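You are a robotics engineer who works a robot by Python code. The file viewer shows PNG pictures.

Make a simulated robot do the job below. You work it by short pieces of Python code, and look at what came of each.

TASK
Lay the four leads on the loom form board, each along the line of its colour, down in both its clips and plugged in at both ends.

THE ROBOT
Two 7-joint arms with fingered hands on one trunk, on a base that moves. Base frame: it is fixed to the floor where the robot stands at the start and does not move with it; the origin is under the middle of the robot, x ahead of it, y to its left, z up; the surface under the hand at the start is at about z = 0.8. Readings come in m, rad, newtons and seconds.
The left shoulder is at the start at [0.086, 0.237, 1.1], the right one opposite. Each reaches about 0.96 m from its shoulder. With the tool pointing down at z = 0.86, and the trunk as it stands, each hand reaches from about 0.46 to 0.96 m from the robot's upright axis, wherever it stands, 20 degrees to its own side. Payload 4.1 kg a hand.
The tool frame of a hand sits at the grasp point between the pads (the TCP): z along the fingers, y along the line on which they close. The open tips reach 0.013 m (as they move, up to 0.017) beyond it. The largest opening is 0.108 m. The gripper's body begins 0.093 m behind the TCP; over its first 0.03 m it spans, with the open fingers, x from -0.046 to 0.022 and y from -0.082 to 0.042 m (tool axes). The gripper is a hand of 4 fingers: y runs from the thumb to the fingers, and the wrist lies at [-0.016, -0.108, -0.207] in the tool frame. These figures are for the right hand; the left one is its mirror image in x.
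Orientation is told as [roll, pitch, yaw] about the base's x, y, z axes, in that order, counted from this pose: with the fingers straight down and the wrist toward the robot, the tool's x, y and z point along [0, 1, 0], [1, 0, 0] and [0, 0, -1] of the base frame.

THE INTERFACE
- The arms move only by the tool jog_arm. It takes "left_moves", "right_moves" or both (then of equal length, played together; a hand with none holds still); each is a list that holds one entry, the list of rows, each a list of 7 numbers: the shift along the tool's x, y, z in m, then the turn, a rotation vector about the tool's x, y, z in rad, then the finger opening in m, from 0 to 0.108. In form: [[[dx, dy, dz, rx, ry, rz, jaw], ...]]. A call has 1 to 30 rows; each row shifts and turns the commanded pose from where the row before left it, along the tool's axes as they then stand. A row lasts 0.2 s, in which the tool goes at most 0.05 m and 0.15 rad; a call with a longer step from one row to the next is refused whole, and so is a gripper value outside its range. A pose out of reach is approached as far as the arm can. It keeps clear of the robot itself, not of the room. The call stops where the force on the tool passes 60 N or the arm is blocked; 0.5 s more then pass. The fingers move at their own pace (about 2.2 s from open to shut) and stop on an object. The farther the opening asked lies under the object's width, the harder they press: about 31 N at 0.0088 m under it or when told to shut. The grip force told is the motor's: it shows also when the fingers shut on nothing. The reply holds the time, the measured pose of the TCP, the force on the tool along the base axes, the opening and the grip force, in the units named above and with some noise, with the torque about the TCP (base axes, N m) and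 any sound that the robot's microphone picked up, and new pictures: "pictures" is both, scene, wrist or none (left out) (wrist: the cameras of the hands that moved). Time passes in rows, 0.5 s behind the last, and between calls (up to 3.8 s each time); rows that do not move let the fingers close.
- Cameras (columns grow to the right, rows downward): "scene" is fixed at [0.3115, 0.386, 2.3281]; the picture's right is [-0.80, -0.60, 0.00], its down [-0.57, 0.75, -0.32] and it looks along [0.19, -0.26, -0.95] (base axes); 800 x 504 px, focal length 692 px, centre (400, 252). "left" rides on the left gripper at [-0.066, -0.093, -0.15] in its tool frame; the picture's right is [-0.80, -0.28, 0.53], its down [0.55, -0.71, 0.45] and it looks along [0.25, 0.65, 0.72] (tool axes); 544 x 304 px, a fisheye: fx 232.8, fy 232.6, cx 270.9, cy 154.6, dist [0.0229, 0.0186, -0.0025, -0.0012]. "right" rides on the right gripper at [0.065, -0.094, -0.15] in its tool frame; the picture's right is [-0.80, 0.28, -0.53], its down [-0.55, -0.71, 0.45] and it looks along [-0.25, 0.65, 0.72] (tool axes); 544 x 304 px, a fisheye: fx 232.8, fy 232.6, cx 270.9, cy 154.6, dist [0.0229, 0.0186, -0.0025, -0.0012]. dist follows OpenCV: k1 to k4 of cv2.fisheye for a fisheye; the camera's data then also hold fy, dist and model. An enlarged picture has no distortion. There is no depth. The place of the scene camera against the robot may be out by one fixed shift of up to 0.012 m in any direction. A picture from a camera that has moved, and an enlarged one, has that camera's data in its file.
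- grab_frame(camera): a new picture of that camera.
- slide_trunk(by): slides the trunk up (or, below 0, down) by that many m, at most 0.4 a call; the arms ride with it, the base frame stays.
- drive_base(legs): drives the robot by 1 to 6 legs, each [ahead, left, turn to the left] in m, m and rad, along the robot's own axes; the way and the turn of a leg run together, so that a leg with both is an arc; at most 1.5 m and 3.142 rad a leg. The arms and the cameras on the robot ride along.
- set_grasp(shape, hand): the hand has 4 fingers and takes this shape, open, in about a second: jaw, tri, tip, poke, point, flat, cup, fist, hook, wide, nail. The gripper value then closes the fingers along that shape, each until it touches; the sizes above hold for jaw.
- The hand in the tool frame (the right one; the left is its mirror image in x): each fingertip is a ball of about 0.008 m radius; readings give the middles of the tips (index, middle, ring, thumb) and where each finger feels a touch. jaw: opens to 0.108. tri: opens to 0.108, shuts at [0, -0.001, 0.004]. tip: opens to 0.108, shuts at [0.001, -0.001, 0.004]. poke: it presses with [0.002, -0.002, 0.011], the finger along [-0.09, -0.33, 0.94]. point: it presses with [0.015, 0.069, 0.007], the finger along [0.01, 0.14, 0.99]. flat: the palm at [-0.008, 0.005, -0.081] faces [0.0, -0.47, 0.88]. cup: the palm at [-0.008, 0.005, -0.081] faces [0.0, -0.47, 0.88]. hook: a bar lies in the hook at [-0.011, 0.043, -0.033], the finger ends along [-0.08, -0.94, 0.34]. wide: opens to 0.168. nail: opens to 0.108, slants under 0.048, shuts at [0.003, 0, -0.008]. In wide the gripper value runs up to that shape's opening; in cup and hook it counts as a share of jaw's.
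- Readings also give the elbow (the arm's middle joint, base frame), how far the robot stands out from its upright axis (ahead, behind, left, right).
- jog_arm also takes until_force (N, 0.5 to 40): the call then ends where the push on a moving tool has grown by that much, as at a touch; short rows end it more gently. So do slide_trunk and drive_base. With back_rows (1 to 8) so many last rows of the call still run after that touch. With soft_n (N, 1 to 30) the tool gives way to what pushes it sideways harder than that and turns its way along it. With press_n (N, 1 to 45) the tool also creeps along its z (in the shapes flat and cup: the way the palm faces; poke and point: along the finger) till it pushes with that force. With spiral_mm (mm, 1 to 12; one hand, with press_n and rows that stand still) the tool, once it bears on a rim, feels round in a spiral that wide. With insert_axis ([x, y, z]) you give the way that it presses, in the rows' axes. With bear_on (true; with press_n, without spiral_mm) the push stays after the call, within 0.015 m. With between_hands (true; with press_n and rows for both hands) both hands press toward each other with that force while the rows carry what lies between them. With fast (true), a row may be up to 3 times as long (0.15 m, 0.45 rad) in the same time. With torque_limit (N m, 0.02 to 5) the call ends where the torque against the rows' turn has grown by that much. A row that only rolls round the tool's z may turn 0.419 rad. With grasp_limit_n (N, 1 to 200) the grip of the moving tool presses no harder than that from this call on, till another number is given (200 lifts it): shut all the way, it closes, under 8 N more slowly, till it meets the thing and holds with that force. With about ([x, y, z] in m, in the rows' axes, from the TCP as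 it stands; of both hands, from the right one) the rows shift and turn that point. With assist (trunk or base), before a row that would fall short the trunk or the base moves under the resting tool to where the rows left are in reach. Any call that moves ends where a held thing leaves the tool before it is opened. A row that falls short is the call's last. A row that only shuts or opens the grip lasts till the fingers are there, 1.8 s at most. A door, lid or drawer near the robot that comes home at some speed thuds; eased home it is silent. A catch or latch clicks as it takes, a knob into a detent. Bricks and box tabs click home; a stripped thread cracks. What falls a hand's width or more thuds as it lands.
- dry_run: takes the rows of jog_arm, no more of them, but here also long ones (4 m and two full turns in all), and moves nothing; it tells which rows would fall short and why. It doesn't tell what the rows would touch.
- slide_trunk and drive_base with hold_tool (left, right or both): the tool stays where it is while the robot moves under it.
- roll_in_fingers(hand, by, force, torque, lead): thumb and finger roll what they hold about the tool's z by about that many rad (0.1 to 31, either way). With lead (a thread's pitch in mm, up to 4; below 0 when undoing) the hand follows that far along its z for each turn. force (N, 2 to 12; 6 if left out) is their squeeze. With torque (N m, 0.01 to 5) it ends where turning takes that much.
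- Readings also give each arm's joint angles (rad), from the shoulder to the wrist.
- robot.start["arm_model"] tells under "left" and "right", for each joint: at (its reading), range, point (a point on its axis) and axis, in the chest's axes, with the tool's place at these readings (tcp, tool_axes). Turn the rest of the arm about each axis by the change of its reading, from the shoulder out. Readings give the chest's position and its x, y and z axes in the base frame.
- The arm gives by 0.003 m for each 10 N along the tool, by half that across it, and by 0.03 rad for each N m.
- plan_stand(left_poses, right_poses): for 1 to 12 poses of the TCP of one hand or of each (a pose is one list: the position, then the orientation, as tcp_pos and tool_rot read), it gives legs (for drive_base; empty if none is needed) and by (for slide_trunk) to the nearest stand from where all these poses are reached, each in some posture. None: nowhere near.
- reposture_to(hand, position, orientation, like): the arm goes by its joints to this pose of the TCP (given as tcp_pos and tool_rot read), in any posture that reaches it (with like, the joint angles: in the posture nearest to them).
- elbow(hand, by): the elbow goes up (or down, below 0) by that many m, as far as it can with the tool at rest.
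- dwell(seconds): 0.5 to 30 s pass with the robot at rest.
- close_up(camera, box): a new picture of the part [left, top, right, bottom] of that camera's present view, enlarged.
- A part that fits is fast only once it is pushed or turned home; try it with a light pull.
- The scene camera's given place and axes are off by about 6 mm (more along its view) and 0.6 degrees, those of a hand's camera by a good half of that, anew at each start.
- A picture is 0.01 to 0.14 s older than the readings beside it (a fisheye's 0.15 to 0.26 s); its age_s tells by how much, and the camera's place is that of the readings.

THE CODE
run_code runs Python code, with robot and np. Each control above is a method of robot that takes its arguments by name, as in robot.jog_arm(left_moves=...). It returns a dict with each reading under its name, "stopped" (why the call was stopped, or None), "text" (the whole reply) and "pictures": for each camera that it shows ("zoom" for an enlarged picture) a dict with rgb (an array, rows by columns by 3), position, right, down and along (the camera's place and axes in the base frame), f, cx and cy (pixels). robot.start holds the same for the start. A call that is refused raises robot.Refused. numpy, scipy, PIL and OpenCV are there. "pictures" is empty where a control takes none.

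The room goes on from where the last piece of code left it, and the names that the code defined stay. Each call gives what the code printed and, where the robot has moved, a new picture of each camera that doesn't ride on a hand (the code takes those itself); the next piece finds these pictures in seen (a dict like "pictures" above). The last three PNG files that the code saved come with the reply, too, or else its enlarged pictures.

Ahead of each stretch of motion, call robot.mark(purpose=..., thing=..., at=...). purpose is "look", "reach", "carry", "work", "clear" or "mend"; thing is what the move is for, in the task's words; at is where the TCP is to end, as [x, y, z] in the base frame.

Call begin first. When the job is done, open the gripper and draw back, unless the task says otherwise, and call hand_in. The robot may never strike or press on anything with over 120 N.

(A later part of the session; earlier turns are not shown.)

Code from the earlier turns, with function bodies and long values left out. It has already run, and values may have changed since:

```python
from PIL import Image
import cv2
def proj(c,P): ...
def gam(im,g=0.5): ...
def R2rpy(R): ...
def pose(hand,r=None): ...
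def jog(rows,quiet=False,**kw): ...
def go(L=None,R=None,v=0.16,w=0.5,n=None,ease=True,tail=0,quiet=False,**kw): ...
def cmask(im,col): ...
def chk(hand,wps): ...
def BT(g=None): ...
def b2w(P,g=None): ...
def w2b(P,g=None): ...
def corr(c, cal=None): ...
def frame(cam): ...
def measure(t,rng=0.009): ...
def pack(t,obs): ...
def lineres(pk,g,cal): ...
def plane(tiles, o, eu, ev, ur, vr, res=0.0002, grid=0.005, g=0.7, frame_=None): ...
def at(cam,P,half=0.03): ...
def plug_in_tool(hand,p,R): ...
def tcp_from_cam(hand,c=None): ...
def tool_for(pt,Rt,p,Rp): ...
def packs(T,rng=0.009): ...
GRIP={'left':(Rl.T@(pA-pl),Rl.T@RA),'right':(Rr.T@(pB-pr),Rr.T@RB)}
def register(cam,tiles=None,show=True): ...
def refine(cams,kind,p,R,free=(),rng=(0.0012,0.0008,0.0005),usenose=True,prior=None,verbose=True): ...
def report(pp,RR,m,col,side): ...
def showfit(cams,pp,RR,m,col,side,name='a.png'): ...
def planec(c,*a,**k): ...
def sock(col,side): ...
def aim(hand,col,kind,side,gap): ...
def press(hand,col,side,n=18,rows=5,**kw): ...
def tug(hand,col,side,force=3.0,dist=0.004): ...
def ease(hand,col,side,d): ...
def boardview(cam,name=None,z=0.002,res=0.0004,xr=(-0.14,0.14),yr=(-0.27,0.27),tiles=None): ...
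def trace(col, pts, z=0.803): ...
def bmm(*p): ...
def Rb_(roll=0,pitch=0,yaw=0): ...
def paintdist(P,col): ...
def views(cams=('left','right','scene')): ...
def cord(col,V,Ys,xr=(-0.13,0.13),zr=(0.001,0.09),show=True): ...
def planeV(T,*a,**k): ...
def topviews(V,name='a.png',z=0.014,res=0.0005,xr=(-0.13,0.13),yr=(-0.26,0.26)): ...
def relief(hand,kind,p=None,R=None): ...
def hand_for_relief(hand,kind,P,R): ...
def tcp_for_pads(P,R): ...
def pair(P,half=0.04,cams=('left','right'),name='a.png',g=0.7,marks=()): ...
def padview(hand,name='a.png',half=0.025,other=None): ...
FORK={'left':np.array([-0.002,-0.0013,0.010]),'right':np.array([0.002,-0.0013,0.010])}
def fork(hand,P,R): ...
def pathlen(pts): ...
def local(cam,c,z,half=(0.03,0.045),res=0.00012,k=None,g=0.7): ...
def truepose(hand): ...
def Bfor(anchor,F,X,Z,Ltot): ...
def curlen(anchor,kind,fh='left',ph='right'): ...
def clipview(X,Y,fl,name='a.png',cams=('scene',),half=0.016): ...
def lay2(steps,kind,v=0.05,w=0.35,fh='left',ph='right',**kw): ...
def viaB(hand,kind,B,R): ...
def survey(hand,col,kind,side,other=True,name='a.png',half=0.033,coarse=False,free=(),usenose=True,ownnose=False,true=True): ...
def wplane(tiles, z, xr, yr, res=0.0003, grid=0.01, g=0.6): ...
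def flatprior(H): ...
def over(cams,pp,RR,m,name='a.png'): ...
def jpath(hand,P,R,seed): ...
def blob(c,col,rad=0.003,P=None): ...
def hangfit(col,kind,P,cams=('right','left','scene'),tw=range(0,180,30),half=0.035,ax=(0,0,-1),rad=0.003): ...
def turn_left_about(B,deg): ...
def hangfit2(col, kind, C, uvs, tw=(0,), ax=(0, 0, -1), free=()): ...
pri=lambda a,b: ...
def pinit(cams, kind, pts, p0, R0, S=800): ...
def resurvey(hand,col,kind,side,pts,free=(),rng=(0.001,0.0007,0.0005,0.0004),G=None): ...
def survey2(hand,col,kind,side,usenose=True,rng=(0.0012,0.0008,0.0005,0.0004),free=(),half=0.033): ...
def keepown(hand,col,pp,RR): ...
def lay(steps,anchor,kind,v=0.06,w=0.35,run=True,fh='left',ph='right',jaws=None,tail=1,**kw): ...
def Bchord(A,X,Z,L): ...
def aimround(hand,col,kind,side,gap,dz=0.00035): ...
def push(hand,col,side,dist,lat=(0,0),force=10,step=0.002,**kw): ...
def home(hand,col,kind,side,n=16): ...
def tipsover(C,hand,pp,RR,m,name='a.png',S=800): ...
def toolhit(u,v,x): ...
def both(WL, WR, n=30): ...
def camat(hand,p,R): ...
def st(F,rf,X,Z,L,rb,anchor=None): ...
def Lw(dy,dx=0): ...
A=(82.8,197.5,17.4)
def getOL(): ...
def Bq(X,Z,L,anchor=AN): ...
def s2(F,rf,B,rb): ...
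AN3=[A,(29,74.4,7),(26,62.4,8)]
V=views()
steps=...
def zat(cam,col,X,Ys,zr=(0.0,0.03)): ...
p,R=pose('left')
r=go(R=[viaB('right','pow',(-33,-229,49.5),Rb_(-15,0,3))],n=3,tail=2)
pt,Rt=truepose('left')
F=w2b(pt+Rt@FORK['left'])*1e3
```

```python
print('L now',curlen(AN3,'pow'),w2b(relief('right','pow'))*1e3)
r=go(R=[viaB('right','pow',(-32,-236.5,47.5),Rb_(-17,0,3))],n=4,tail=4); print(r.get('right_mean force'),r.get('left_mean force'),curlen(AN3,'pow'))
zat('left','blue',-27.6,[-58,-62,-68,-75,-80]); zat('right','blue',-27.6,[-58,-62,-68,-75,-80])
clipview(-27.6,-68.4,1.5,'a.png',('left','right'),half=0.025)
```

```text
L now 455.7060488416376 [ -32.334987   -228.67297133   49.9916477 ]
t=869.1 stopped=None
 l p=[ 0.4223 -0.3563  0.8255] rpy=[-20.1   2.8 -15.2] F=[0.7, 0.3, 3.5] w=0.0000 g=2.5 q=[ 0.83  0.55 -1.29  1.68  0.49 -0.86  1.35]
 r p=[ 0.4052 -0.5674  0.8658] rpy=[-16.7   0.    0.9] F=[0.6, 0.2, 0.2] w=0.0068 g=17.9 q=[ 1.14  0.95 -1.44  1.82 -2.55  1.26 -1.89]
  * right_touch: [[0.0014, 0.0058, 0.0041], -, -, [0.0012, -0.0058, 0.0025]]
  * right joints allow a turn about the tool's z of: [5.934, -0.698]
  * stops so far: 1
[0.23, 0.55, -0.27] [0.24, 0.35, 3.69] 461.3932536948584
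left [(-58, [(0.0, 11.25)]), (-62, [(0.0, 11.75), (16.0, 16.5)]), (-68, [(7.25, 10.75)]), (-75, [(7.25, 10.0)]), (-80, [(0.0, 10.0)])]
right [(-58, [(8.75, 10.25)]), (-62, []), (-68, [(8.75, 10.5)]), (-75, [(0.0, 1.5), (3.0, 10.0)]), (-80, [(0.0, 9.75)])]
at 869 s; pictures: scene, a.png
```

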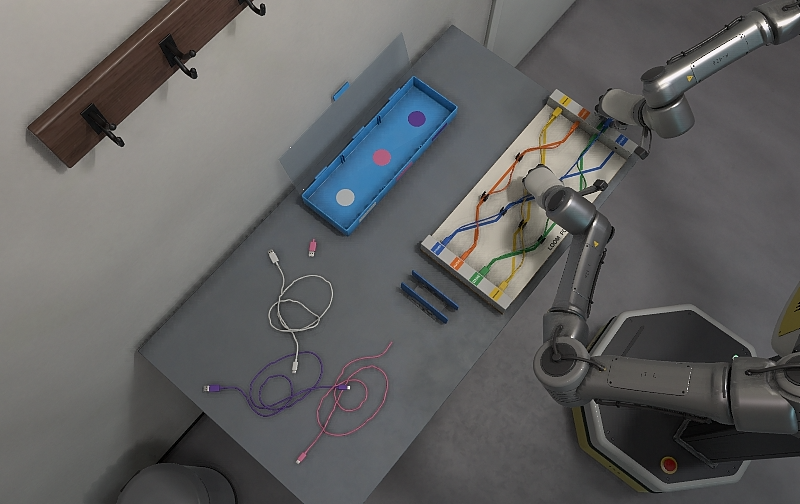

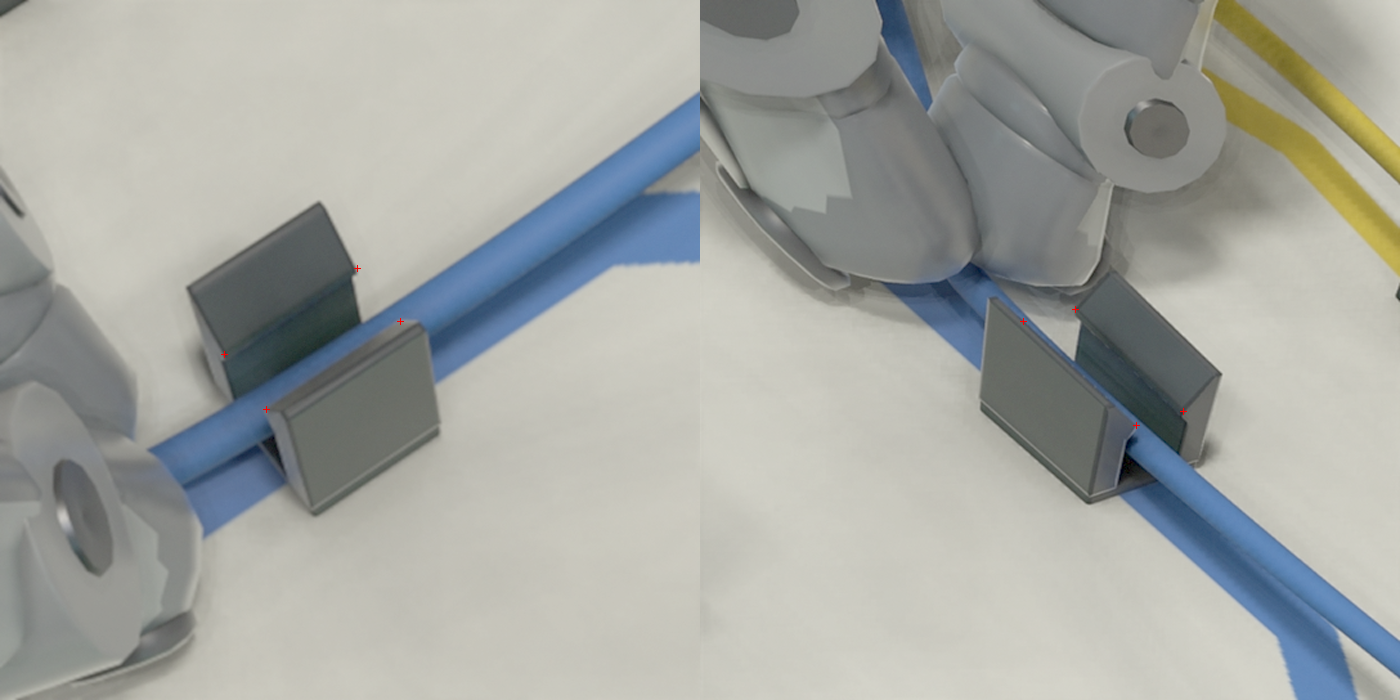

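```python
PhR,RhR=aimround('right','blue','pow','right',0.008,dz=0.0006); Bh=w2b(relief('right','pow',PhR,RhR))*1e3; print(Bh,np.degrees(R2rpy(RhR)))
robot.mark(purpose='carry',thing='blue lead, second plug',at=[float(x) for x in PhR])
p,R=pose('left'); Rb=BT()[1]
WL=[Lw(0.1),Lw(0.2),Lw(5,1.5),Lw(10,3),Lw(14,4),Lw(15,4.3)]
WR=[viaB('right','pow',(-70,-229.5,47.5),Rb_(-17,0,1)),viaB('right','pow',(-103,-214,47.5),Rb_(-15,0,-2)),viaB('right','pow',(-108,-197,46.5),Rb_(-13,0,-2)),viaB('right','pow',(-108,-182,40),Rb_(-12,0,0)),viaB('right','pow',(-97,Bh[1]+0.5,22),RhR),(PhR,RhR,0.0)]
chk('right',WR)
P_,rows=both(WL,WR,18)
for h in rows: rows[h]+=[[0,0,0,0,0,0,0.0]]*2
Bs=[w2b(relief('right','pow',a[0],a[1]))*1e3 for a in P_['right']]; print([np.round(b).tolist() for b in Bs]); print([round(np.linalg.norm(b-[-29.5,-74.4,7])) for b in Bs])
r=jog(rows); print(r.get('left_mean force'),r.get('right_mean force'))
pp,RR,e=survey2('right','blue','pow','right',rng=(0.0015,0.001,0.0006,0.0004))
V=views(); topviews(V,'b.png',z=0.012,xr=(-0.12,0.10)); clipview(-27.6,-68.4,1.5,'c.png',('left','right'),half=0.025)
```

```text
[ -82.8 -180.2   17.7] [-10.41679955   0.          -1.77755985]
right min elbow z 1.184 max err 0.0001 min margin 0.23 q [ 1.06  0.86 -1.43  1.89 -2.63  1.34 -1.7 ]
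[[-35.0, -235.0, 48.0], [-40.0, -235.0, 48.0], [-50.0, -234.0, 48.0], [-59.0, -232.0, 48.0], [-67.0, -230.0, 48.0], [-77.0, -228.0, 48.0], [-86.0, -225.0, 48.0], [-96.0, -221.0, 48.0], [-102.0, -216.0, 48.0], [-106.0, -208.0, 47.0], [-108.0, -198.0, 47.0], [-108.0, -188.0, 44.0], [-108.0, -182.0, 39.0], [-104.0, -181.0, 31.0], [-98.0, -180.0, 23.0], [-91.0, -180.0, 19.0], [-85.0, -180.0, 18.0], [-83.0, -180.0, 18.0]]
[166, 166, 166, 165, 165, 165, 166, 165, 164, 159, 152, 143, 137, 132, 127, 122, 120, 119]
t=873.6 stopped=None
 l p=[ 0.4273 -0.3413  0.8248] rpy=[-20.3   2.8 -15.4] F=[0.1, -1.7, 4.3] w=0.0000 g=2.6 q=[ 0.83  0.58 -1.28  1.68  0.51 -0.83  1.33]
 r p=[ 0.356  -0.5109  0.8329] rpy=[-10.3  -0.3  -2. ] F=[-0.1, -0.2, 0.3] w=0.0068 g=18.0 q=[ 1.06  0.86 -1.44  1.91 -2.64  1.34 -1.68]
  * right_touch: [[0.0008, 0.0062, 0.0039], -, -, [0.0011, -0.0059, 0.0027]]
  * left joints allow a turn about the tool's z of: [0.698, -2.443]
  * right joints allow a turn about the tool's z of: [1.222, -0.873]
  * stops so far: 1
[-0.07, -1.43, 4.22] [-0.19, -0.13, 0.17]
[[(61, 0.04), (32, 0.03), 0], [(89, 0.05), (12, 0.04), (12, 0.1)]] 
tip - socket, board axes (X,Y,Z) mm [ 0.84  7.48 -0.8 ] turn about X,Y,Z deg [0.4 2.6 0.8]
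at 874 s; pictures: scene, a.png, b.png, c.png
```

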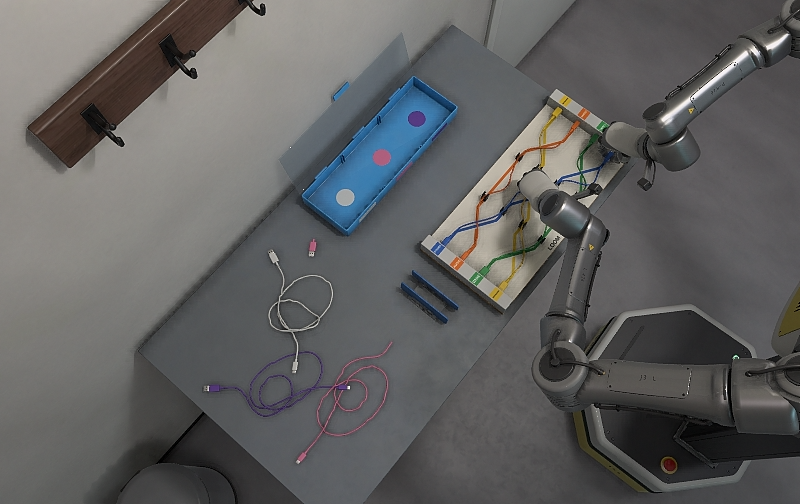

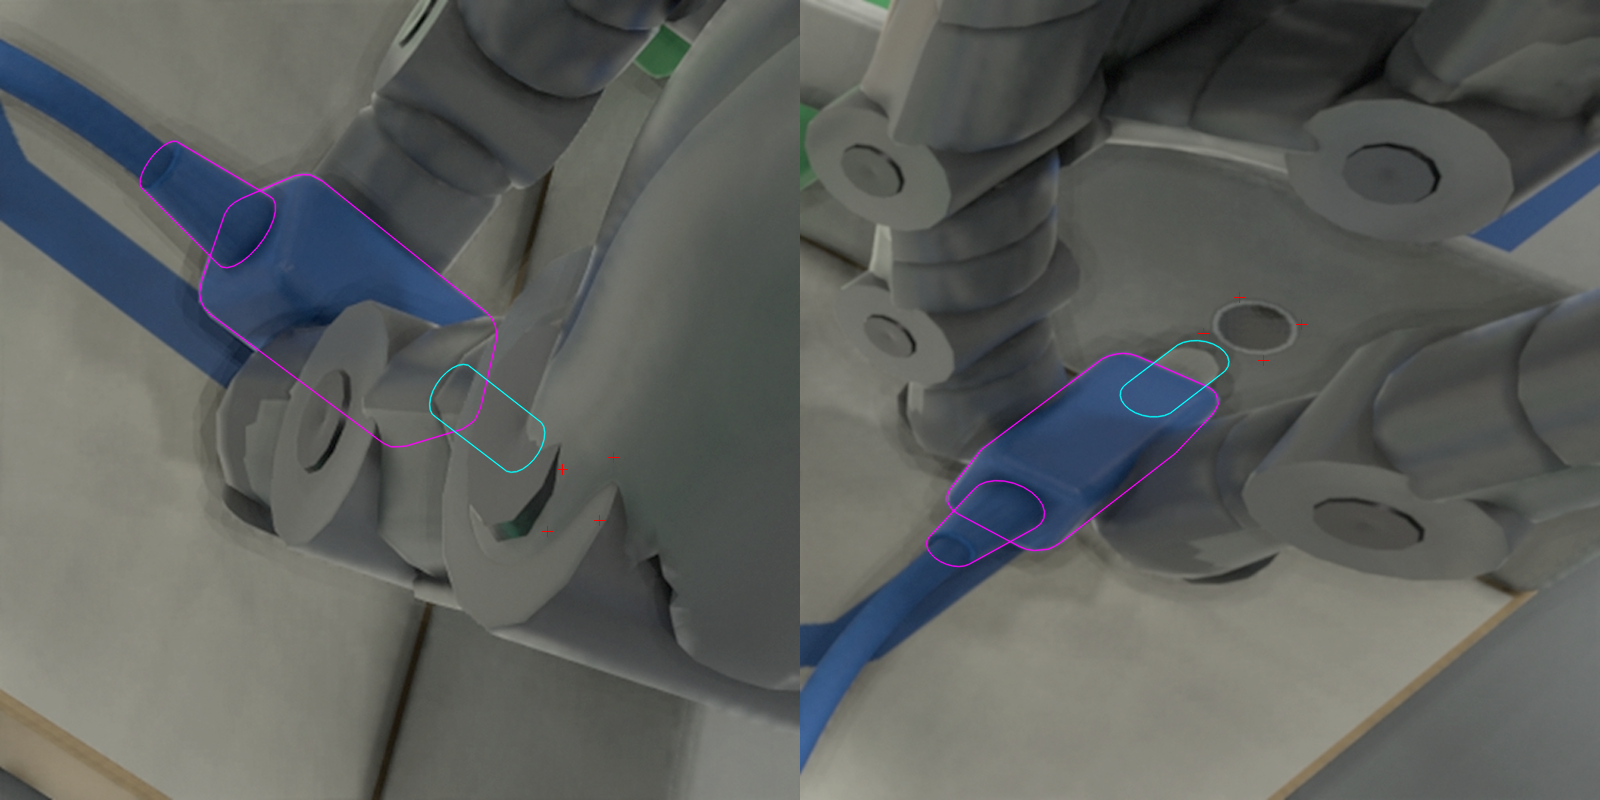

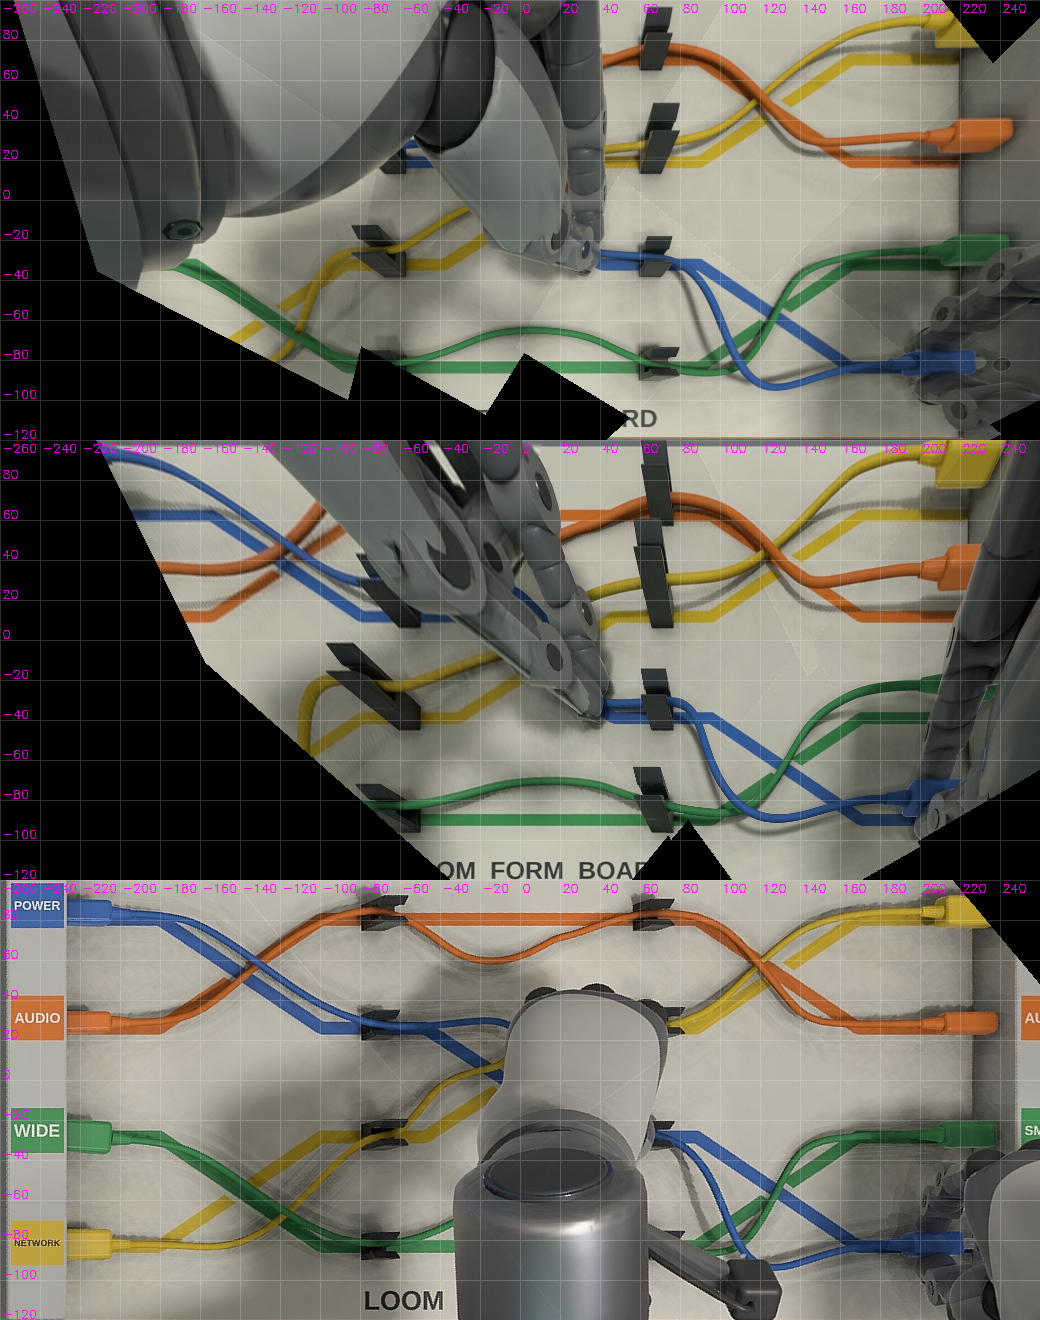

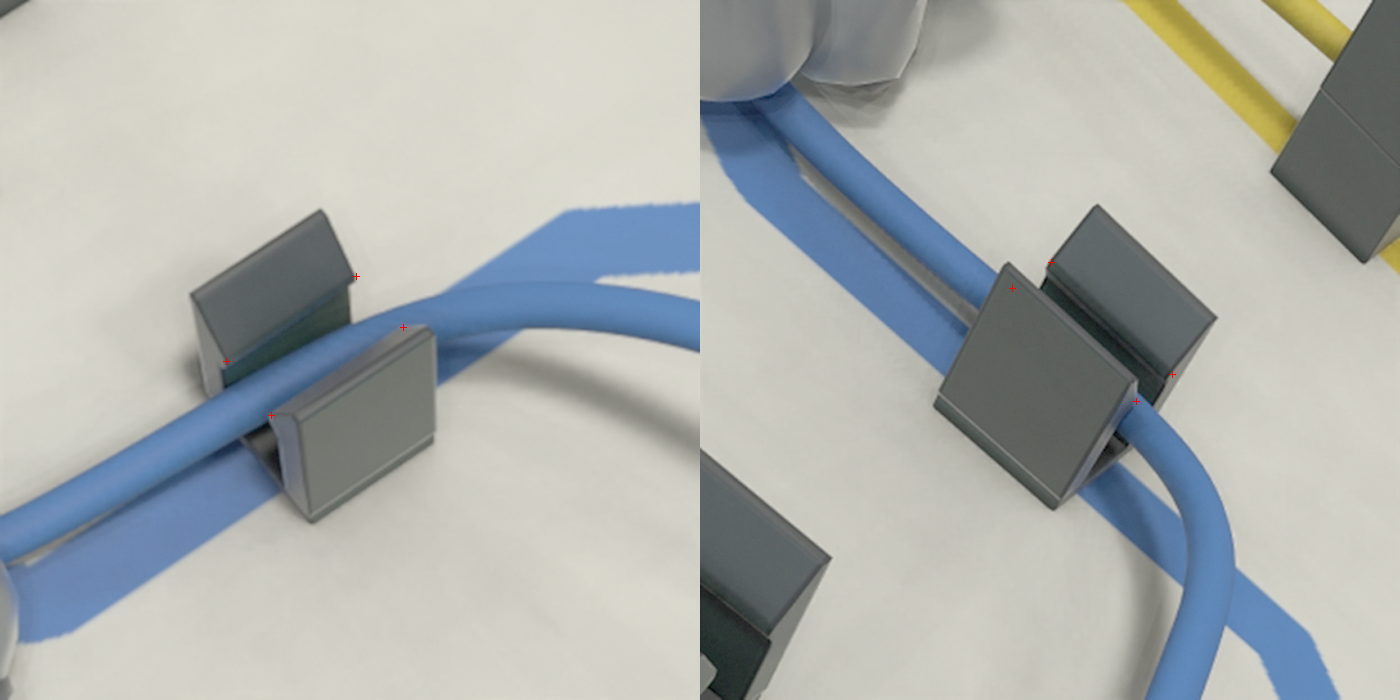

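```python
P,R=aimround('right','blue','pow','right',0.002,dz=0.0006)
robot.mark(purpose='work',thing='blue lead, second plug into its socket',at=[float(x) for x in aimround('right','blue','pow','right',-0.0095)[0]])
r=go(R=[(P,R,0.0)],n=4,tail=2)
pp,RR,e=survey2('right','blue','pow','right')
```

```text
t=875.3 stopped=None
 l p=[ 0.4274 -0.3412  0.8248] rpy=[-20.3   2.8 -15.4] F=[0.1, -2.1, 4.7] w=0.0000 g=2.5 q=[ 0.83  0.58 -1.28  1.68  0.51 -0.83  1.33]
 r p=[ 0.3575 -0.5172  0.8325] rpy=[-10.7   0.1  -2.8] F=[0.0, -0.7, 0.3] w=0.0068 g=17.6 q=[ 1.06  0.87 -1.44  1.91 -2.63  1.35 -1.68]
  * right_touch: [[0.0006, 0.0061, 0.0038], -, -, [0.0007, -0.0061, 0.0033]]
  * right joints allow a turn about the tool's z of: [1.222, -0.873]
  * stops so far: 1
[[(64, 0.05), (32, 0.04), 0], [(89, 0.04), (13, 0.13), (13, 0.08)]] 
tip - socket, board axes (X,Y,Z) mm [-0.15  2.05 -0.08] turn about X,Y,Z deg [-0.5  3.2 -0.2]
at 875 s; pictures: scene, a.png
```

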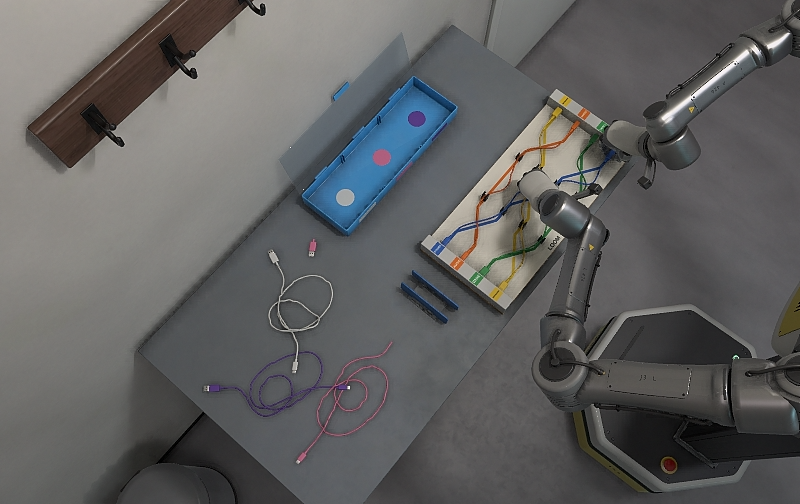

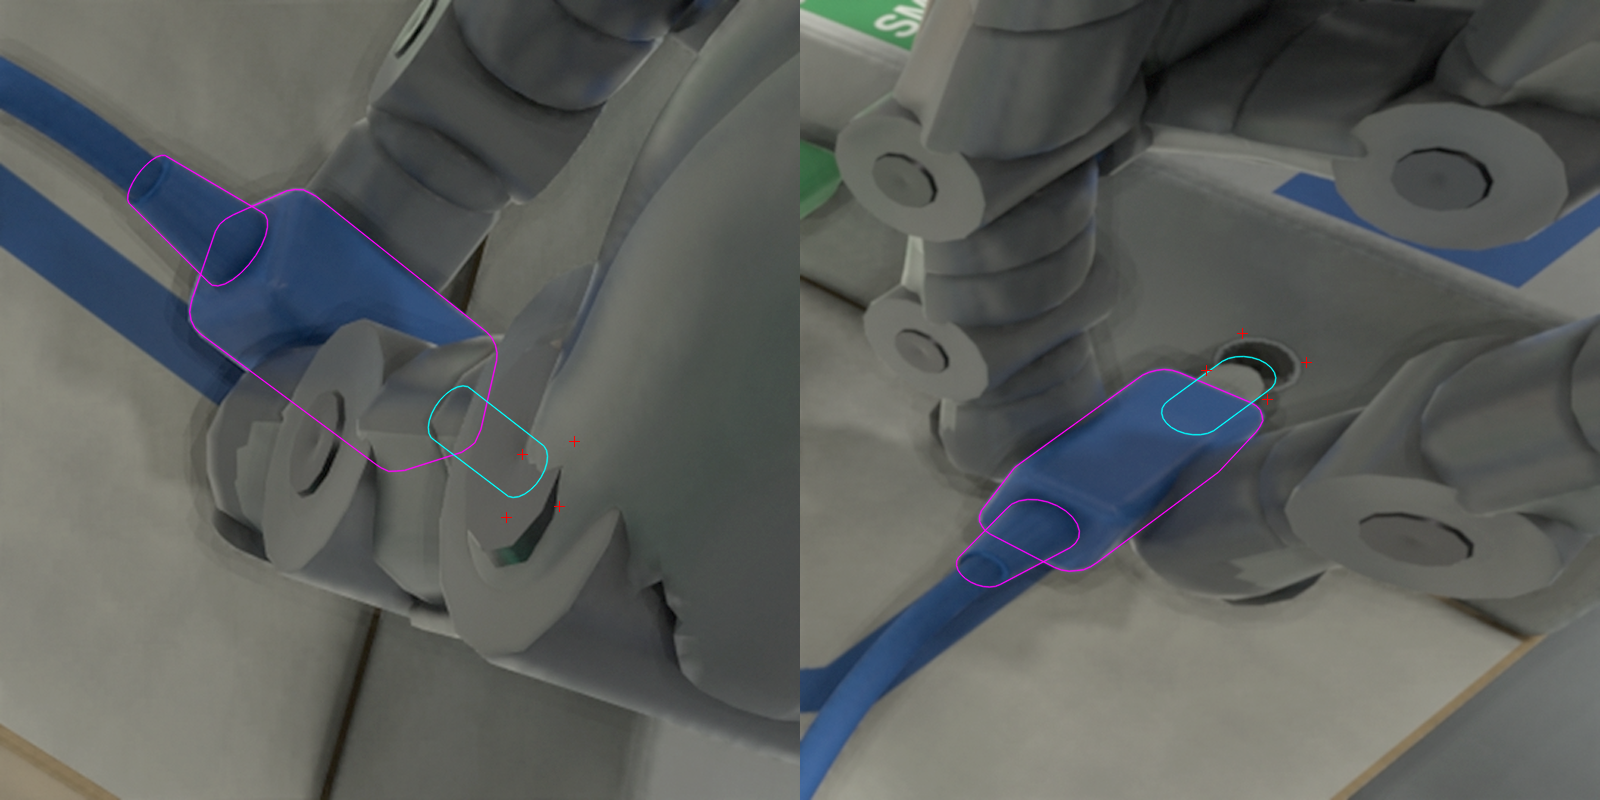

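```python
r=push('right','blue','right',0.0125,lat=(0.0,0.0005),force=8)
pp,RR,e=survey2('right','blue','pow','right',usenose=False)
```

```text
t=877.6 stopped=stopped in row 9 (right hand): the force on the tool changed by as much as was asked; the commanded pose now lies on the row's line, as far along as the tool got
 l p=[ 0.4278 -0.3415  0.825 ] rpy=[-20.5   2.9 -15.5] F=[-0.3, 0.1, 0.9] w=0.0000 g=2.3 q=[ 0.83  0.58 -1.28  1.68  0.51 -0.84  1.33]
 r p=[ 0.3573 -0.524   0.8347] rpy=[-10.6   0.2  -2.9] F=[0.0, 0.9, -0.5] w=0.0068 g=17.8 q=[ 1.06  0.89 -1.44  1.92 -2.63  1.34 -1.68]
  * right_touch: [[0.0012, 0.0063, 0.0038], -, -, [0.0011, -0.0056, 0.0033]]
  * right joints allow a turn about the tool's z of: [1.396, -0.873]
  * stops so far: 1
  * stopped in row 9 (right hand): the force on the tool changed by as much as was asked; the commanded pose now lies on the row's line, as far along as the tool got
moved (board axes) mm [ 0.1 -6.8  2.2]
[[(69, 0.04), (32, 0.04), 0], [(91, 0.05), (16, 0.09), 0]] 
tip - socket, board axes (X,Y,Z) mm [-0.13 -4.49  0.9 ] turn about X,Y,Z deg [ 0.5  3.  -0.3]
at 878 s; pictures: scene, a.png
```

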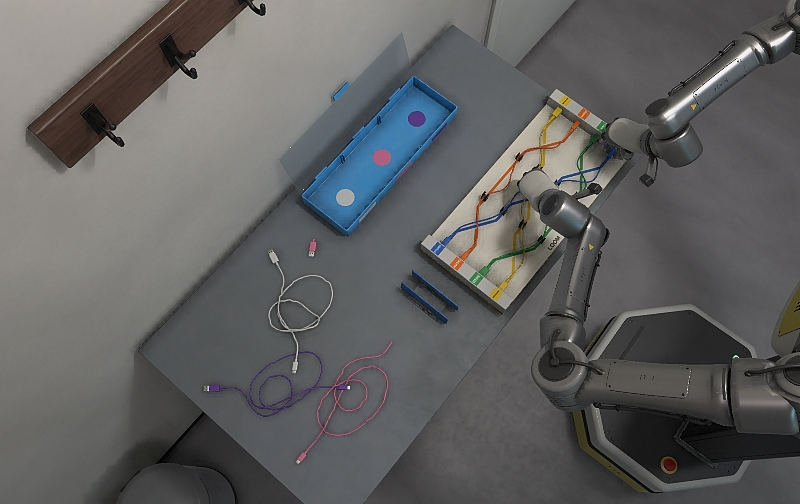

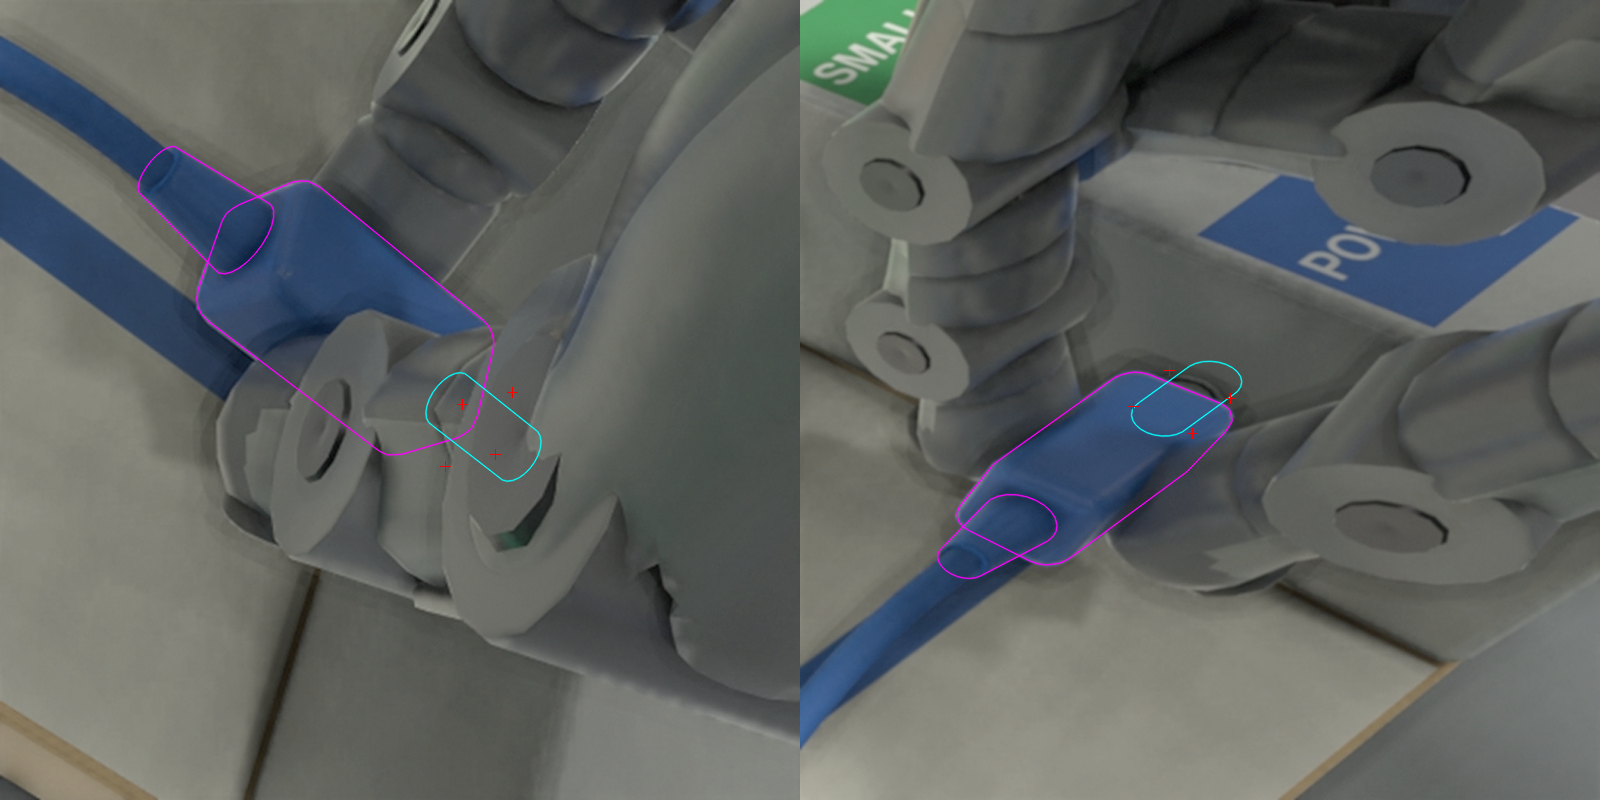

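```python
r=home('right','blue','pow','right',n=17)
```

```text
t=879.1 stopped=None
 l p=[ 0.427  -0.3416  0.8248] rpy=[-20.4   2.9 -15.2] F=[0.1, 0.8, 0.8] w=0.0000 g=2.8 q=[ 0.83  0.58 -1.28  1.68  0.51 -0.84  1.33]
 r p=[ 0.3551 -0.5299  0.8344] rpy=[-10.4   0.1  -2.7] F=[-0.5, 10.9, -0.6] w=0.0069 g=18.0 q=[ 1.06  0.9  -1.44  1.92 -2.63  1.32 -1.68]
  * right_touch: [[0.0012, 0.0063, 0.0041], -, -, [0.0012, -0.0058, 0.0026]]
  * right joints allow a turn about the tool's z of: [5.76, -0.873]
  * heard: snap
  * stops so far: 1
moved (board axes) mm [-2.  -6.  -0.3] [-0.19, 9.04, -0.43]
[[(73, 0.04), (32, 0.02), 0], [(88, 0.06), (16, 0.08), 0]] 
tip - socket, board axes (X,Y,Z) mm [-0.12 -8.86  0.8 ] turn about X,Y,Z deg [ 0.6  3.3 -0.1]
t=880.4 stopped=None
 l p=[ 0.4269 -0.3435  0.8251] rpy=[-20.3   2.9 -15.4] F=[0.4, -0.1, -0.2] w=0.0000 g=2.7 q=[ 0.83  0.58 -1.28  1.68  0.51 -0.83  1.33]
 r p=[ 0.3569 -0.5276  0.8339] rpy=[-11.   -0.1  -3. ] F=[-2.6, -3.0, 1.0] w=0.0069 g=17.9 q=[ 1.06  0.89 -1.44  1.92 -2.63  1.34 -1.68]
  * right_touch: [[0.0019, 0.0061, 0.0041], -, -, [0.0012, -0.0065, 0.0034]]
  * right joints allow a turn about the tool's z of: [1.396, -0.873]
  * stops so far: 1
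moved (board axes) mm [ 1.7  2.4 -0.5] mean force [-2.5, -3.14, 0.62]
[[(67, 0.04), (32, 0.04), 0], [(93, 0.05), (18, 0.09), 0]] 
tip - socket, board axes (X,Y,Z) mm [-0.03 -8.99  0.86] turn about X,Y,Z deg [-0.1  3.7  0.3]
at 880 s; pictures: scene, a.png
```

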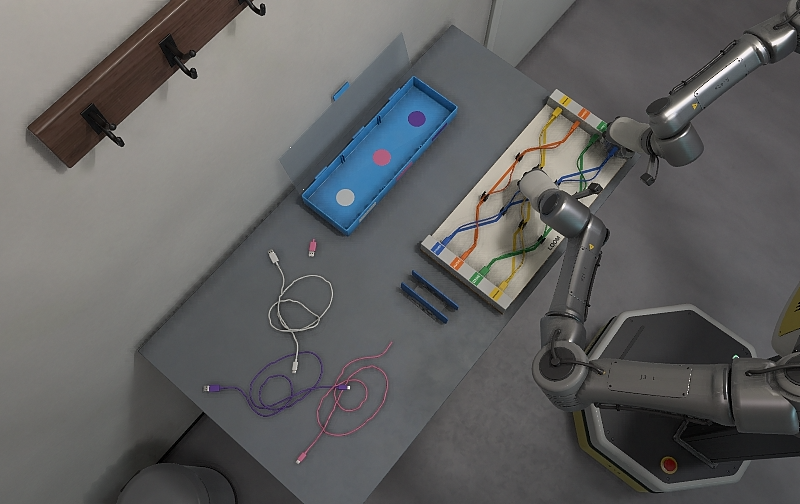

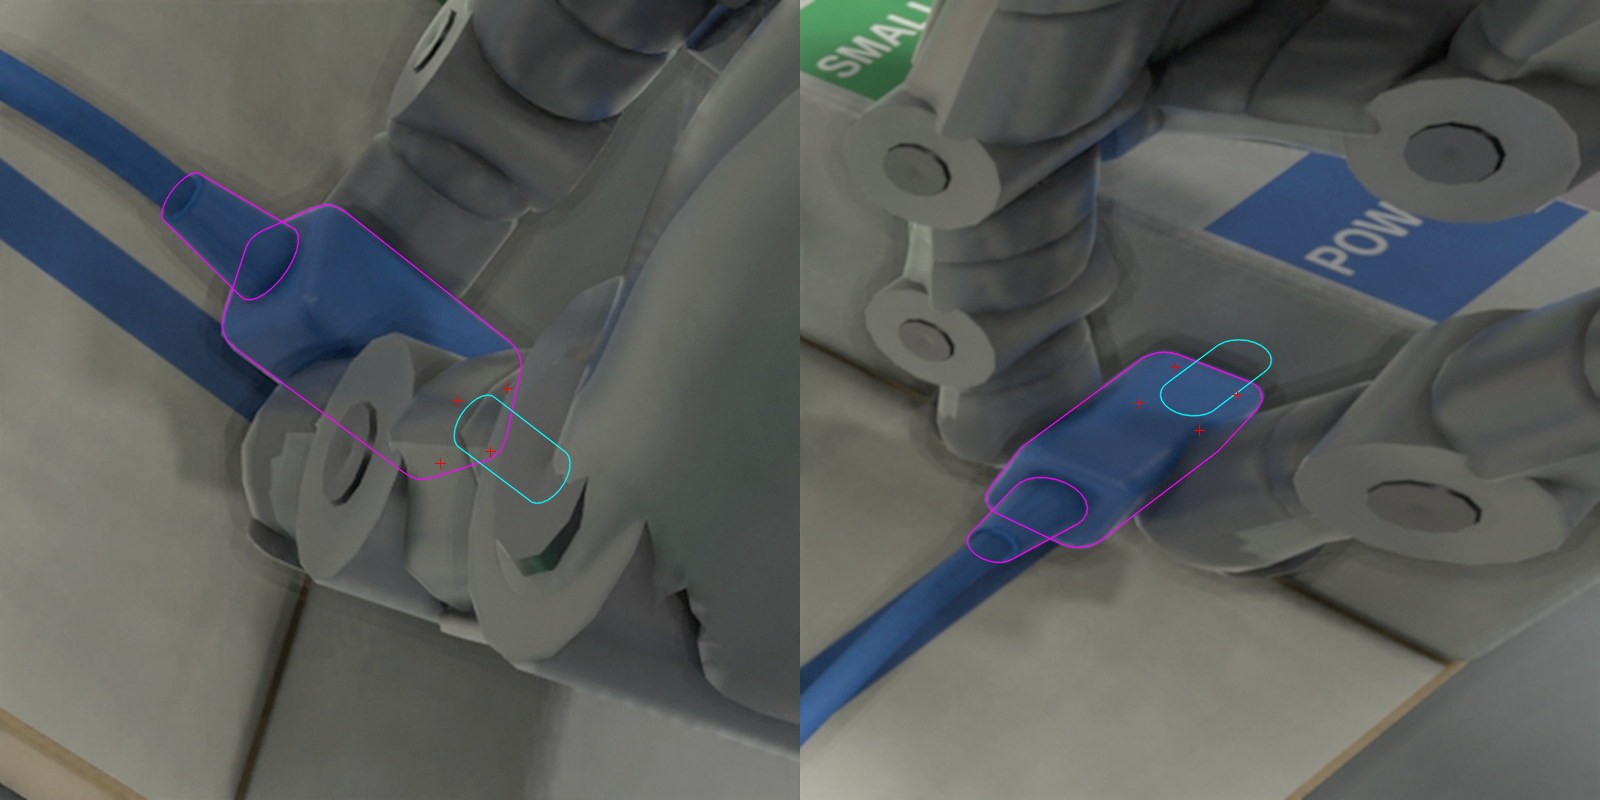

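```python
p,R=pose('right'); S,RS=sock('blue','right'); f_=R.T@(RS[:,0]*0.001+BT()[1]@[-0.0004,0,0])
robot.mark(purpose='clear',thing='blue lead',at=[float(x) for x in bmm(-10,-215,140)])
r=jog({'right':[[*map(float,f_),0,0,0,0.0],[0,0,0,0,0,0,0.026],[0,0,0,0,0,0,0.026]]},quiet=True); print(r['right_gripper_width'],r.get('right_touch'))
p,R=pose('right'); pl,Rl=pose('left'); up_=BT()[1]@np.array([0,0.12,1.0])
WR=[(p+up_*0.02,R,0.026),(p+up_*0.05,R,0.028),(bmm(-20,-215,140),Rb_(8,0,6),0.05)]
WL=[(pl+[0,0.003,0.025],Rl,0.0),(pl+[0,0.03,0.07],Rb_(-16,2,-12),0.01),(bmm(0,130,140),Rb_(-8,0,-8),0.05)]
chk('left',WL); chk('right',WR)
P_,rows=both(WL,WR,13)
for h in rows: rows[h]+=[[0,0,0,0,0,0,rows[h][-1][6]]]*2
r=jog(rows)
V=views(); topviews(V,'b.png',z=0.010,xr=(-0.125,0.125))
```

```text
0.0249 None
left min elbow z 1.073 max err 0.0000 min margin 0.53 q [ 0.95  0.95 -1.22  1.98  0.65 -1.04  1.28]
right min elbow z 1.193 max err 0.0001 min margin 0.24 q [ 1.15  1.13 -1.31  1.83 -2.21  0.88 -1.98]
t=885.8 stopped=None
 l p=[ 0.4518 -0.1844  0.9535] rpy=[ -8.1  -0.1 -10.3] F=[-0.5, -0.7, 0.0] w=0.0476 g=0.1 q=[ 0.94  0.95 -1.2   2.    0.64 -1.05  1.28]
 r p=[ 0.4172 -0.5289  0.9529] rpy=[7.8 0.1 3.6] F=[1.0, 0.5, 0.6] w=0.0492 g=0.1 q=[ 1.15  1.14 -1.31  1.84 -2.22  0.89 -1.97]
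  * left joints allow a turn about the tool's z of: [0.698, -1.92]
  * right joints allow a turn about the tool's z of: [5.585, -0.349]
  * stops so far: 1
at 886 s; pictures: scene, b.png
```

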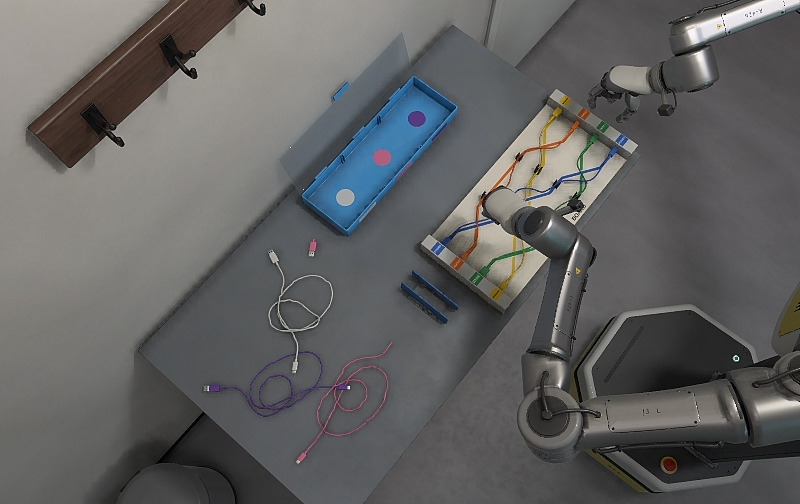

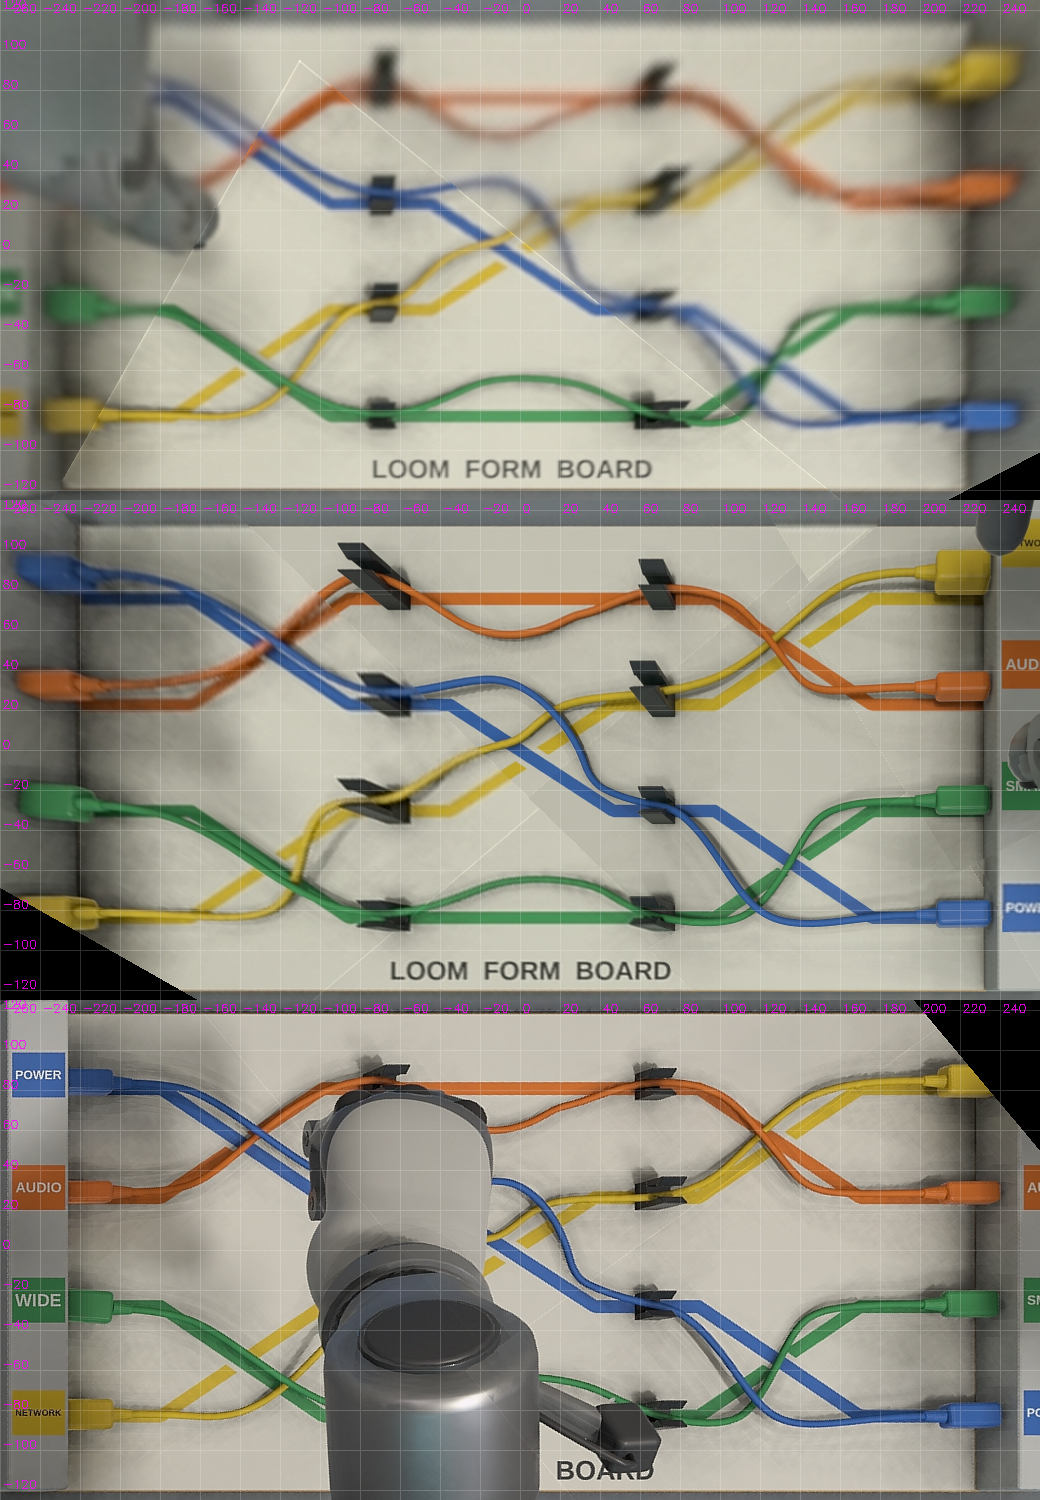

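```python
TR={}
for col in('blue','yellow','orange','green'):
    o=cord(col,V,list(range(190,-200,-10)),zr=(0.001,0.035),show=False); s=[]
    for Y,v in o.items():
        if v:
            X,Z,n=max(v,key=lambda a:a[2]); s.append((Y,X,Z,round(float(paintdist(np.array([[X/1000,Y/1000,0]]),col)[0])*1e3)))
    TR[col]=s; print(col,' '.join('%d:(%.0f,%.0f|%d)'%a for a in s))
```

```text
blue 190:(77,28|6) 180:(73,29|9) 170:(82,10|3) 160:(77,14|4) 150:(72,9|6) 140:(66,8|7) 130:(60,8|7) 120:(52,7|6) 110:(46,7|6) 100:(39,10|7) 90:(27,24|0) 80:(34,4|6) 70:(30,9|3) 60:(27,15|1) 50:(23,24|4) 40:(30,13|3) 30:(31,13|10) 20:(33,13|17) 10:(34,11|23) 0:(32,10|26) -10:(25,8|26) -20:(14,5|23) -30:(-7,3|10) -40:(-18,5|6) -50:(-22,6|5) -60:(-23,4|4) -90:(-41,13|14) -100:(-54,15|19) -110:(-69,16|26) -120:(-80,16|29) -130:(-86,18|29) -150:(-87,23|18) -160:(-86,12|12) -190:(-88,34|6)
yellow 190:(-82,29|0) 180:(-82,28|0) 170:(-82,29|3) 160:(-83,4|9) 150:(-83,8|15) 140:(-82,5|20) 130:(-78,3|22) 120:(-71,6|22) 110:(-61,11|19) 100:(-50,12|15) 90:(-38,21|10) 80:(-34,25|6) 70:(-24,9|3) 60:(-25,15|3) 50:(-16,8|12) 40:(-6,4|17) 30:(-1,5|16) 20:(3,4|14) 10:(7,3|11) 0:(12,3|10) -10:(20,4|11) -20:(24,5|10) -30:(27,5|6) -40:(27,10|1) -50:(27,12|1) -60:(24,19|3) -80:(30,13|3) -90:(33,10|6) -100:(39,7|6) -110:(46,5|7) -120:(55,3|8) -130:(64,3|10) -140:(72,3|12) -150:(78,5|11) -160:(82,9|8) -170:(84,14|5) -180:(85,14|2) -190:(85,15|3)
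orange 190:(30,16|2) 170:(33,12|1) 160:(39,8|0) 150:(40,9|4) 140:(47,8|4) 120:(68,4|3) 110:(74,6|2) 100:(80,7|1) 90:(81,12|1) 80:(81,17|2) 70:(87,6|4) 50:(72,22|11) 40:(70,9|12) 30:(65,8|18) 20:(60,9|22) 10:(60,6|22) 0:(62,4|20) -10:(66,3|17) -20:(70,3|12) -30:(74,3|9) -40:(76,2|6) -70:(86,5|4) -80:(80,12|2) -90:(81,8|1) -110:(76,3|3) -120:(63,7|2) -130:(46,11|10) -140:(37,8|13) -150:(32,6|11) -160:(31,4|6) -180:(23,25|5) -190:(24,23|3)
green 190:(-35,34|7) 180:(-33,31|6) 170:(-35,9|3) 160:(-38,17|0) 150:(-44,15|1) 140:(-50,14|1) 130:(-57,14|1) 120:(-64,15|1) 110:(-70,14|1) 100:(-74,10|4) 90:(-78,4|5) 80:(-80,13|3) 70:(-78,3|4) 60:(-80,14|2) 50:(-78,6|4) 40:(-75,7|7) 30:(-71,5|11) 20:(-67,4|16) 0:(-64,8|18) -10:(-66,16|17) -20:(-66,12|17) -30:(-67,9|15) -40:(-70,7|12) -50:(-75,10|7) -60:(-79,14|4) -70:(-82,31|0) -80:(-88,30|6) -90:(-87,6|5) -100:(-86,6|6) -110:(-84,7|10) -120:(-76,3|9) -140:(-43,3|7) -150:(-32,5|11) -160:(-29,9|8) -190:(-29,25|2)
at 886 s; pictures: none, as the robot has not moved
```

```python
CL={'orange1':(82.8,68.4,11.5),'blue1':(27.6,68.4,1.5),'yellow1':(-27.6,68.4,11.5),'green1':(-82.8,68.4,1.5),'orange2':(82.8,-68.4,1.5),'yellow2':(27.6,-68.4,11.5),'blue2':(-27.6,-68.4,1.5),'green2':(-82.8,-68.4,11.5)}
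def clipgrid(cam,name,keys=None,half=0.02,S=400):
    k=register(cam,show=False) if cam!='scene' else None; ims=[]
    for key in keys or CL:
        X,Y,fl=CL[key]
        try:
            z=at(cam,bmm(X,Y,fl+8),half); z=corr(z,k)
            s=S/z['rgb'].shape[0]; im=cv2.resize(gam(z['rgb'],0.6),None,fx=s,fy=s,interpolation=cv2.INTER_CUBIC); w=im.shape[1]; im=np.ascontiguousarray(im[:S,max(0,w//2-S//2):w//2+S//2])
            o=np.zeros((S,S,3),np.uint8); o[:im.shape[0],:im.shape[1]]=im; im=o
        except Exception as e: im=np.zeros((S,S,3),np.uint8)
        cv2.putText(im,key,(5,20),0,0.6,(255,0,0),2); ims.append(im)
    Image.fromarray(np.vstack([np.hstack(ims[i:i+4]) for i in range(0,len(ims),4)])).save(name)
clipgrid('left','a.png'); clipgrid('right','b.png'); clipgrid('scene','c.png')
```

```text
at 886 s; pictures: a.png, b.png, c.png
```

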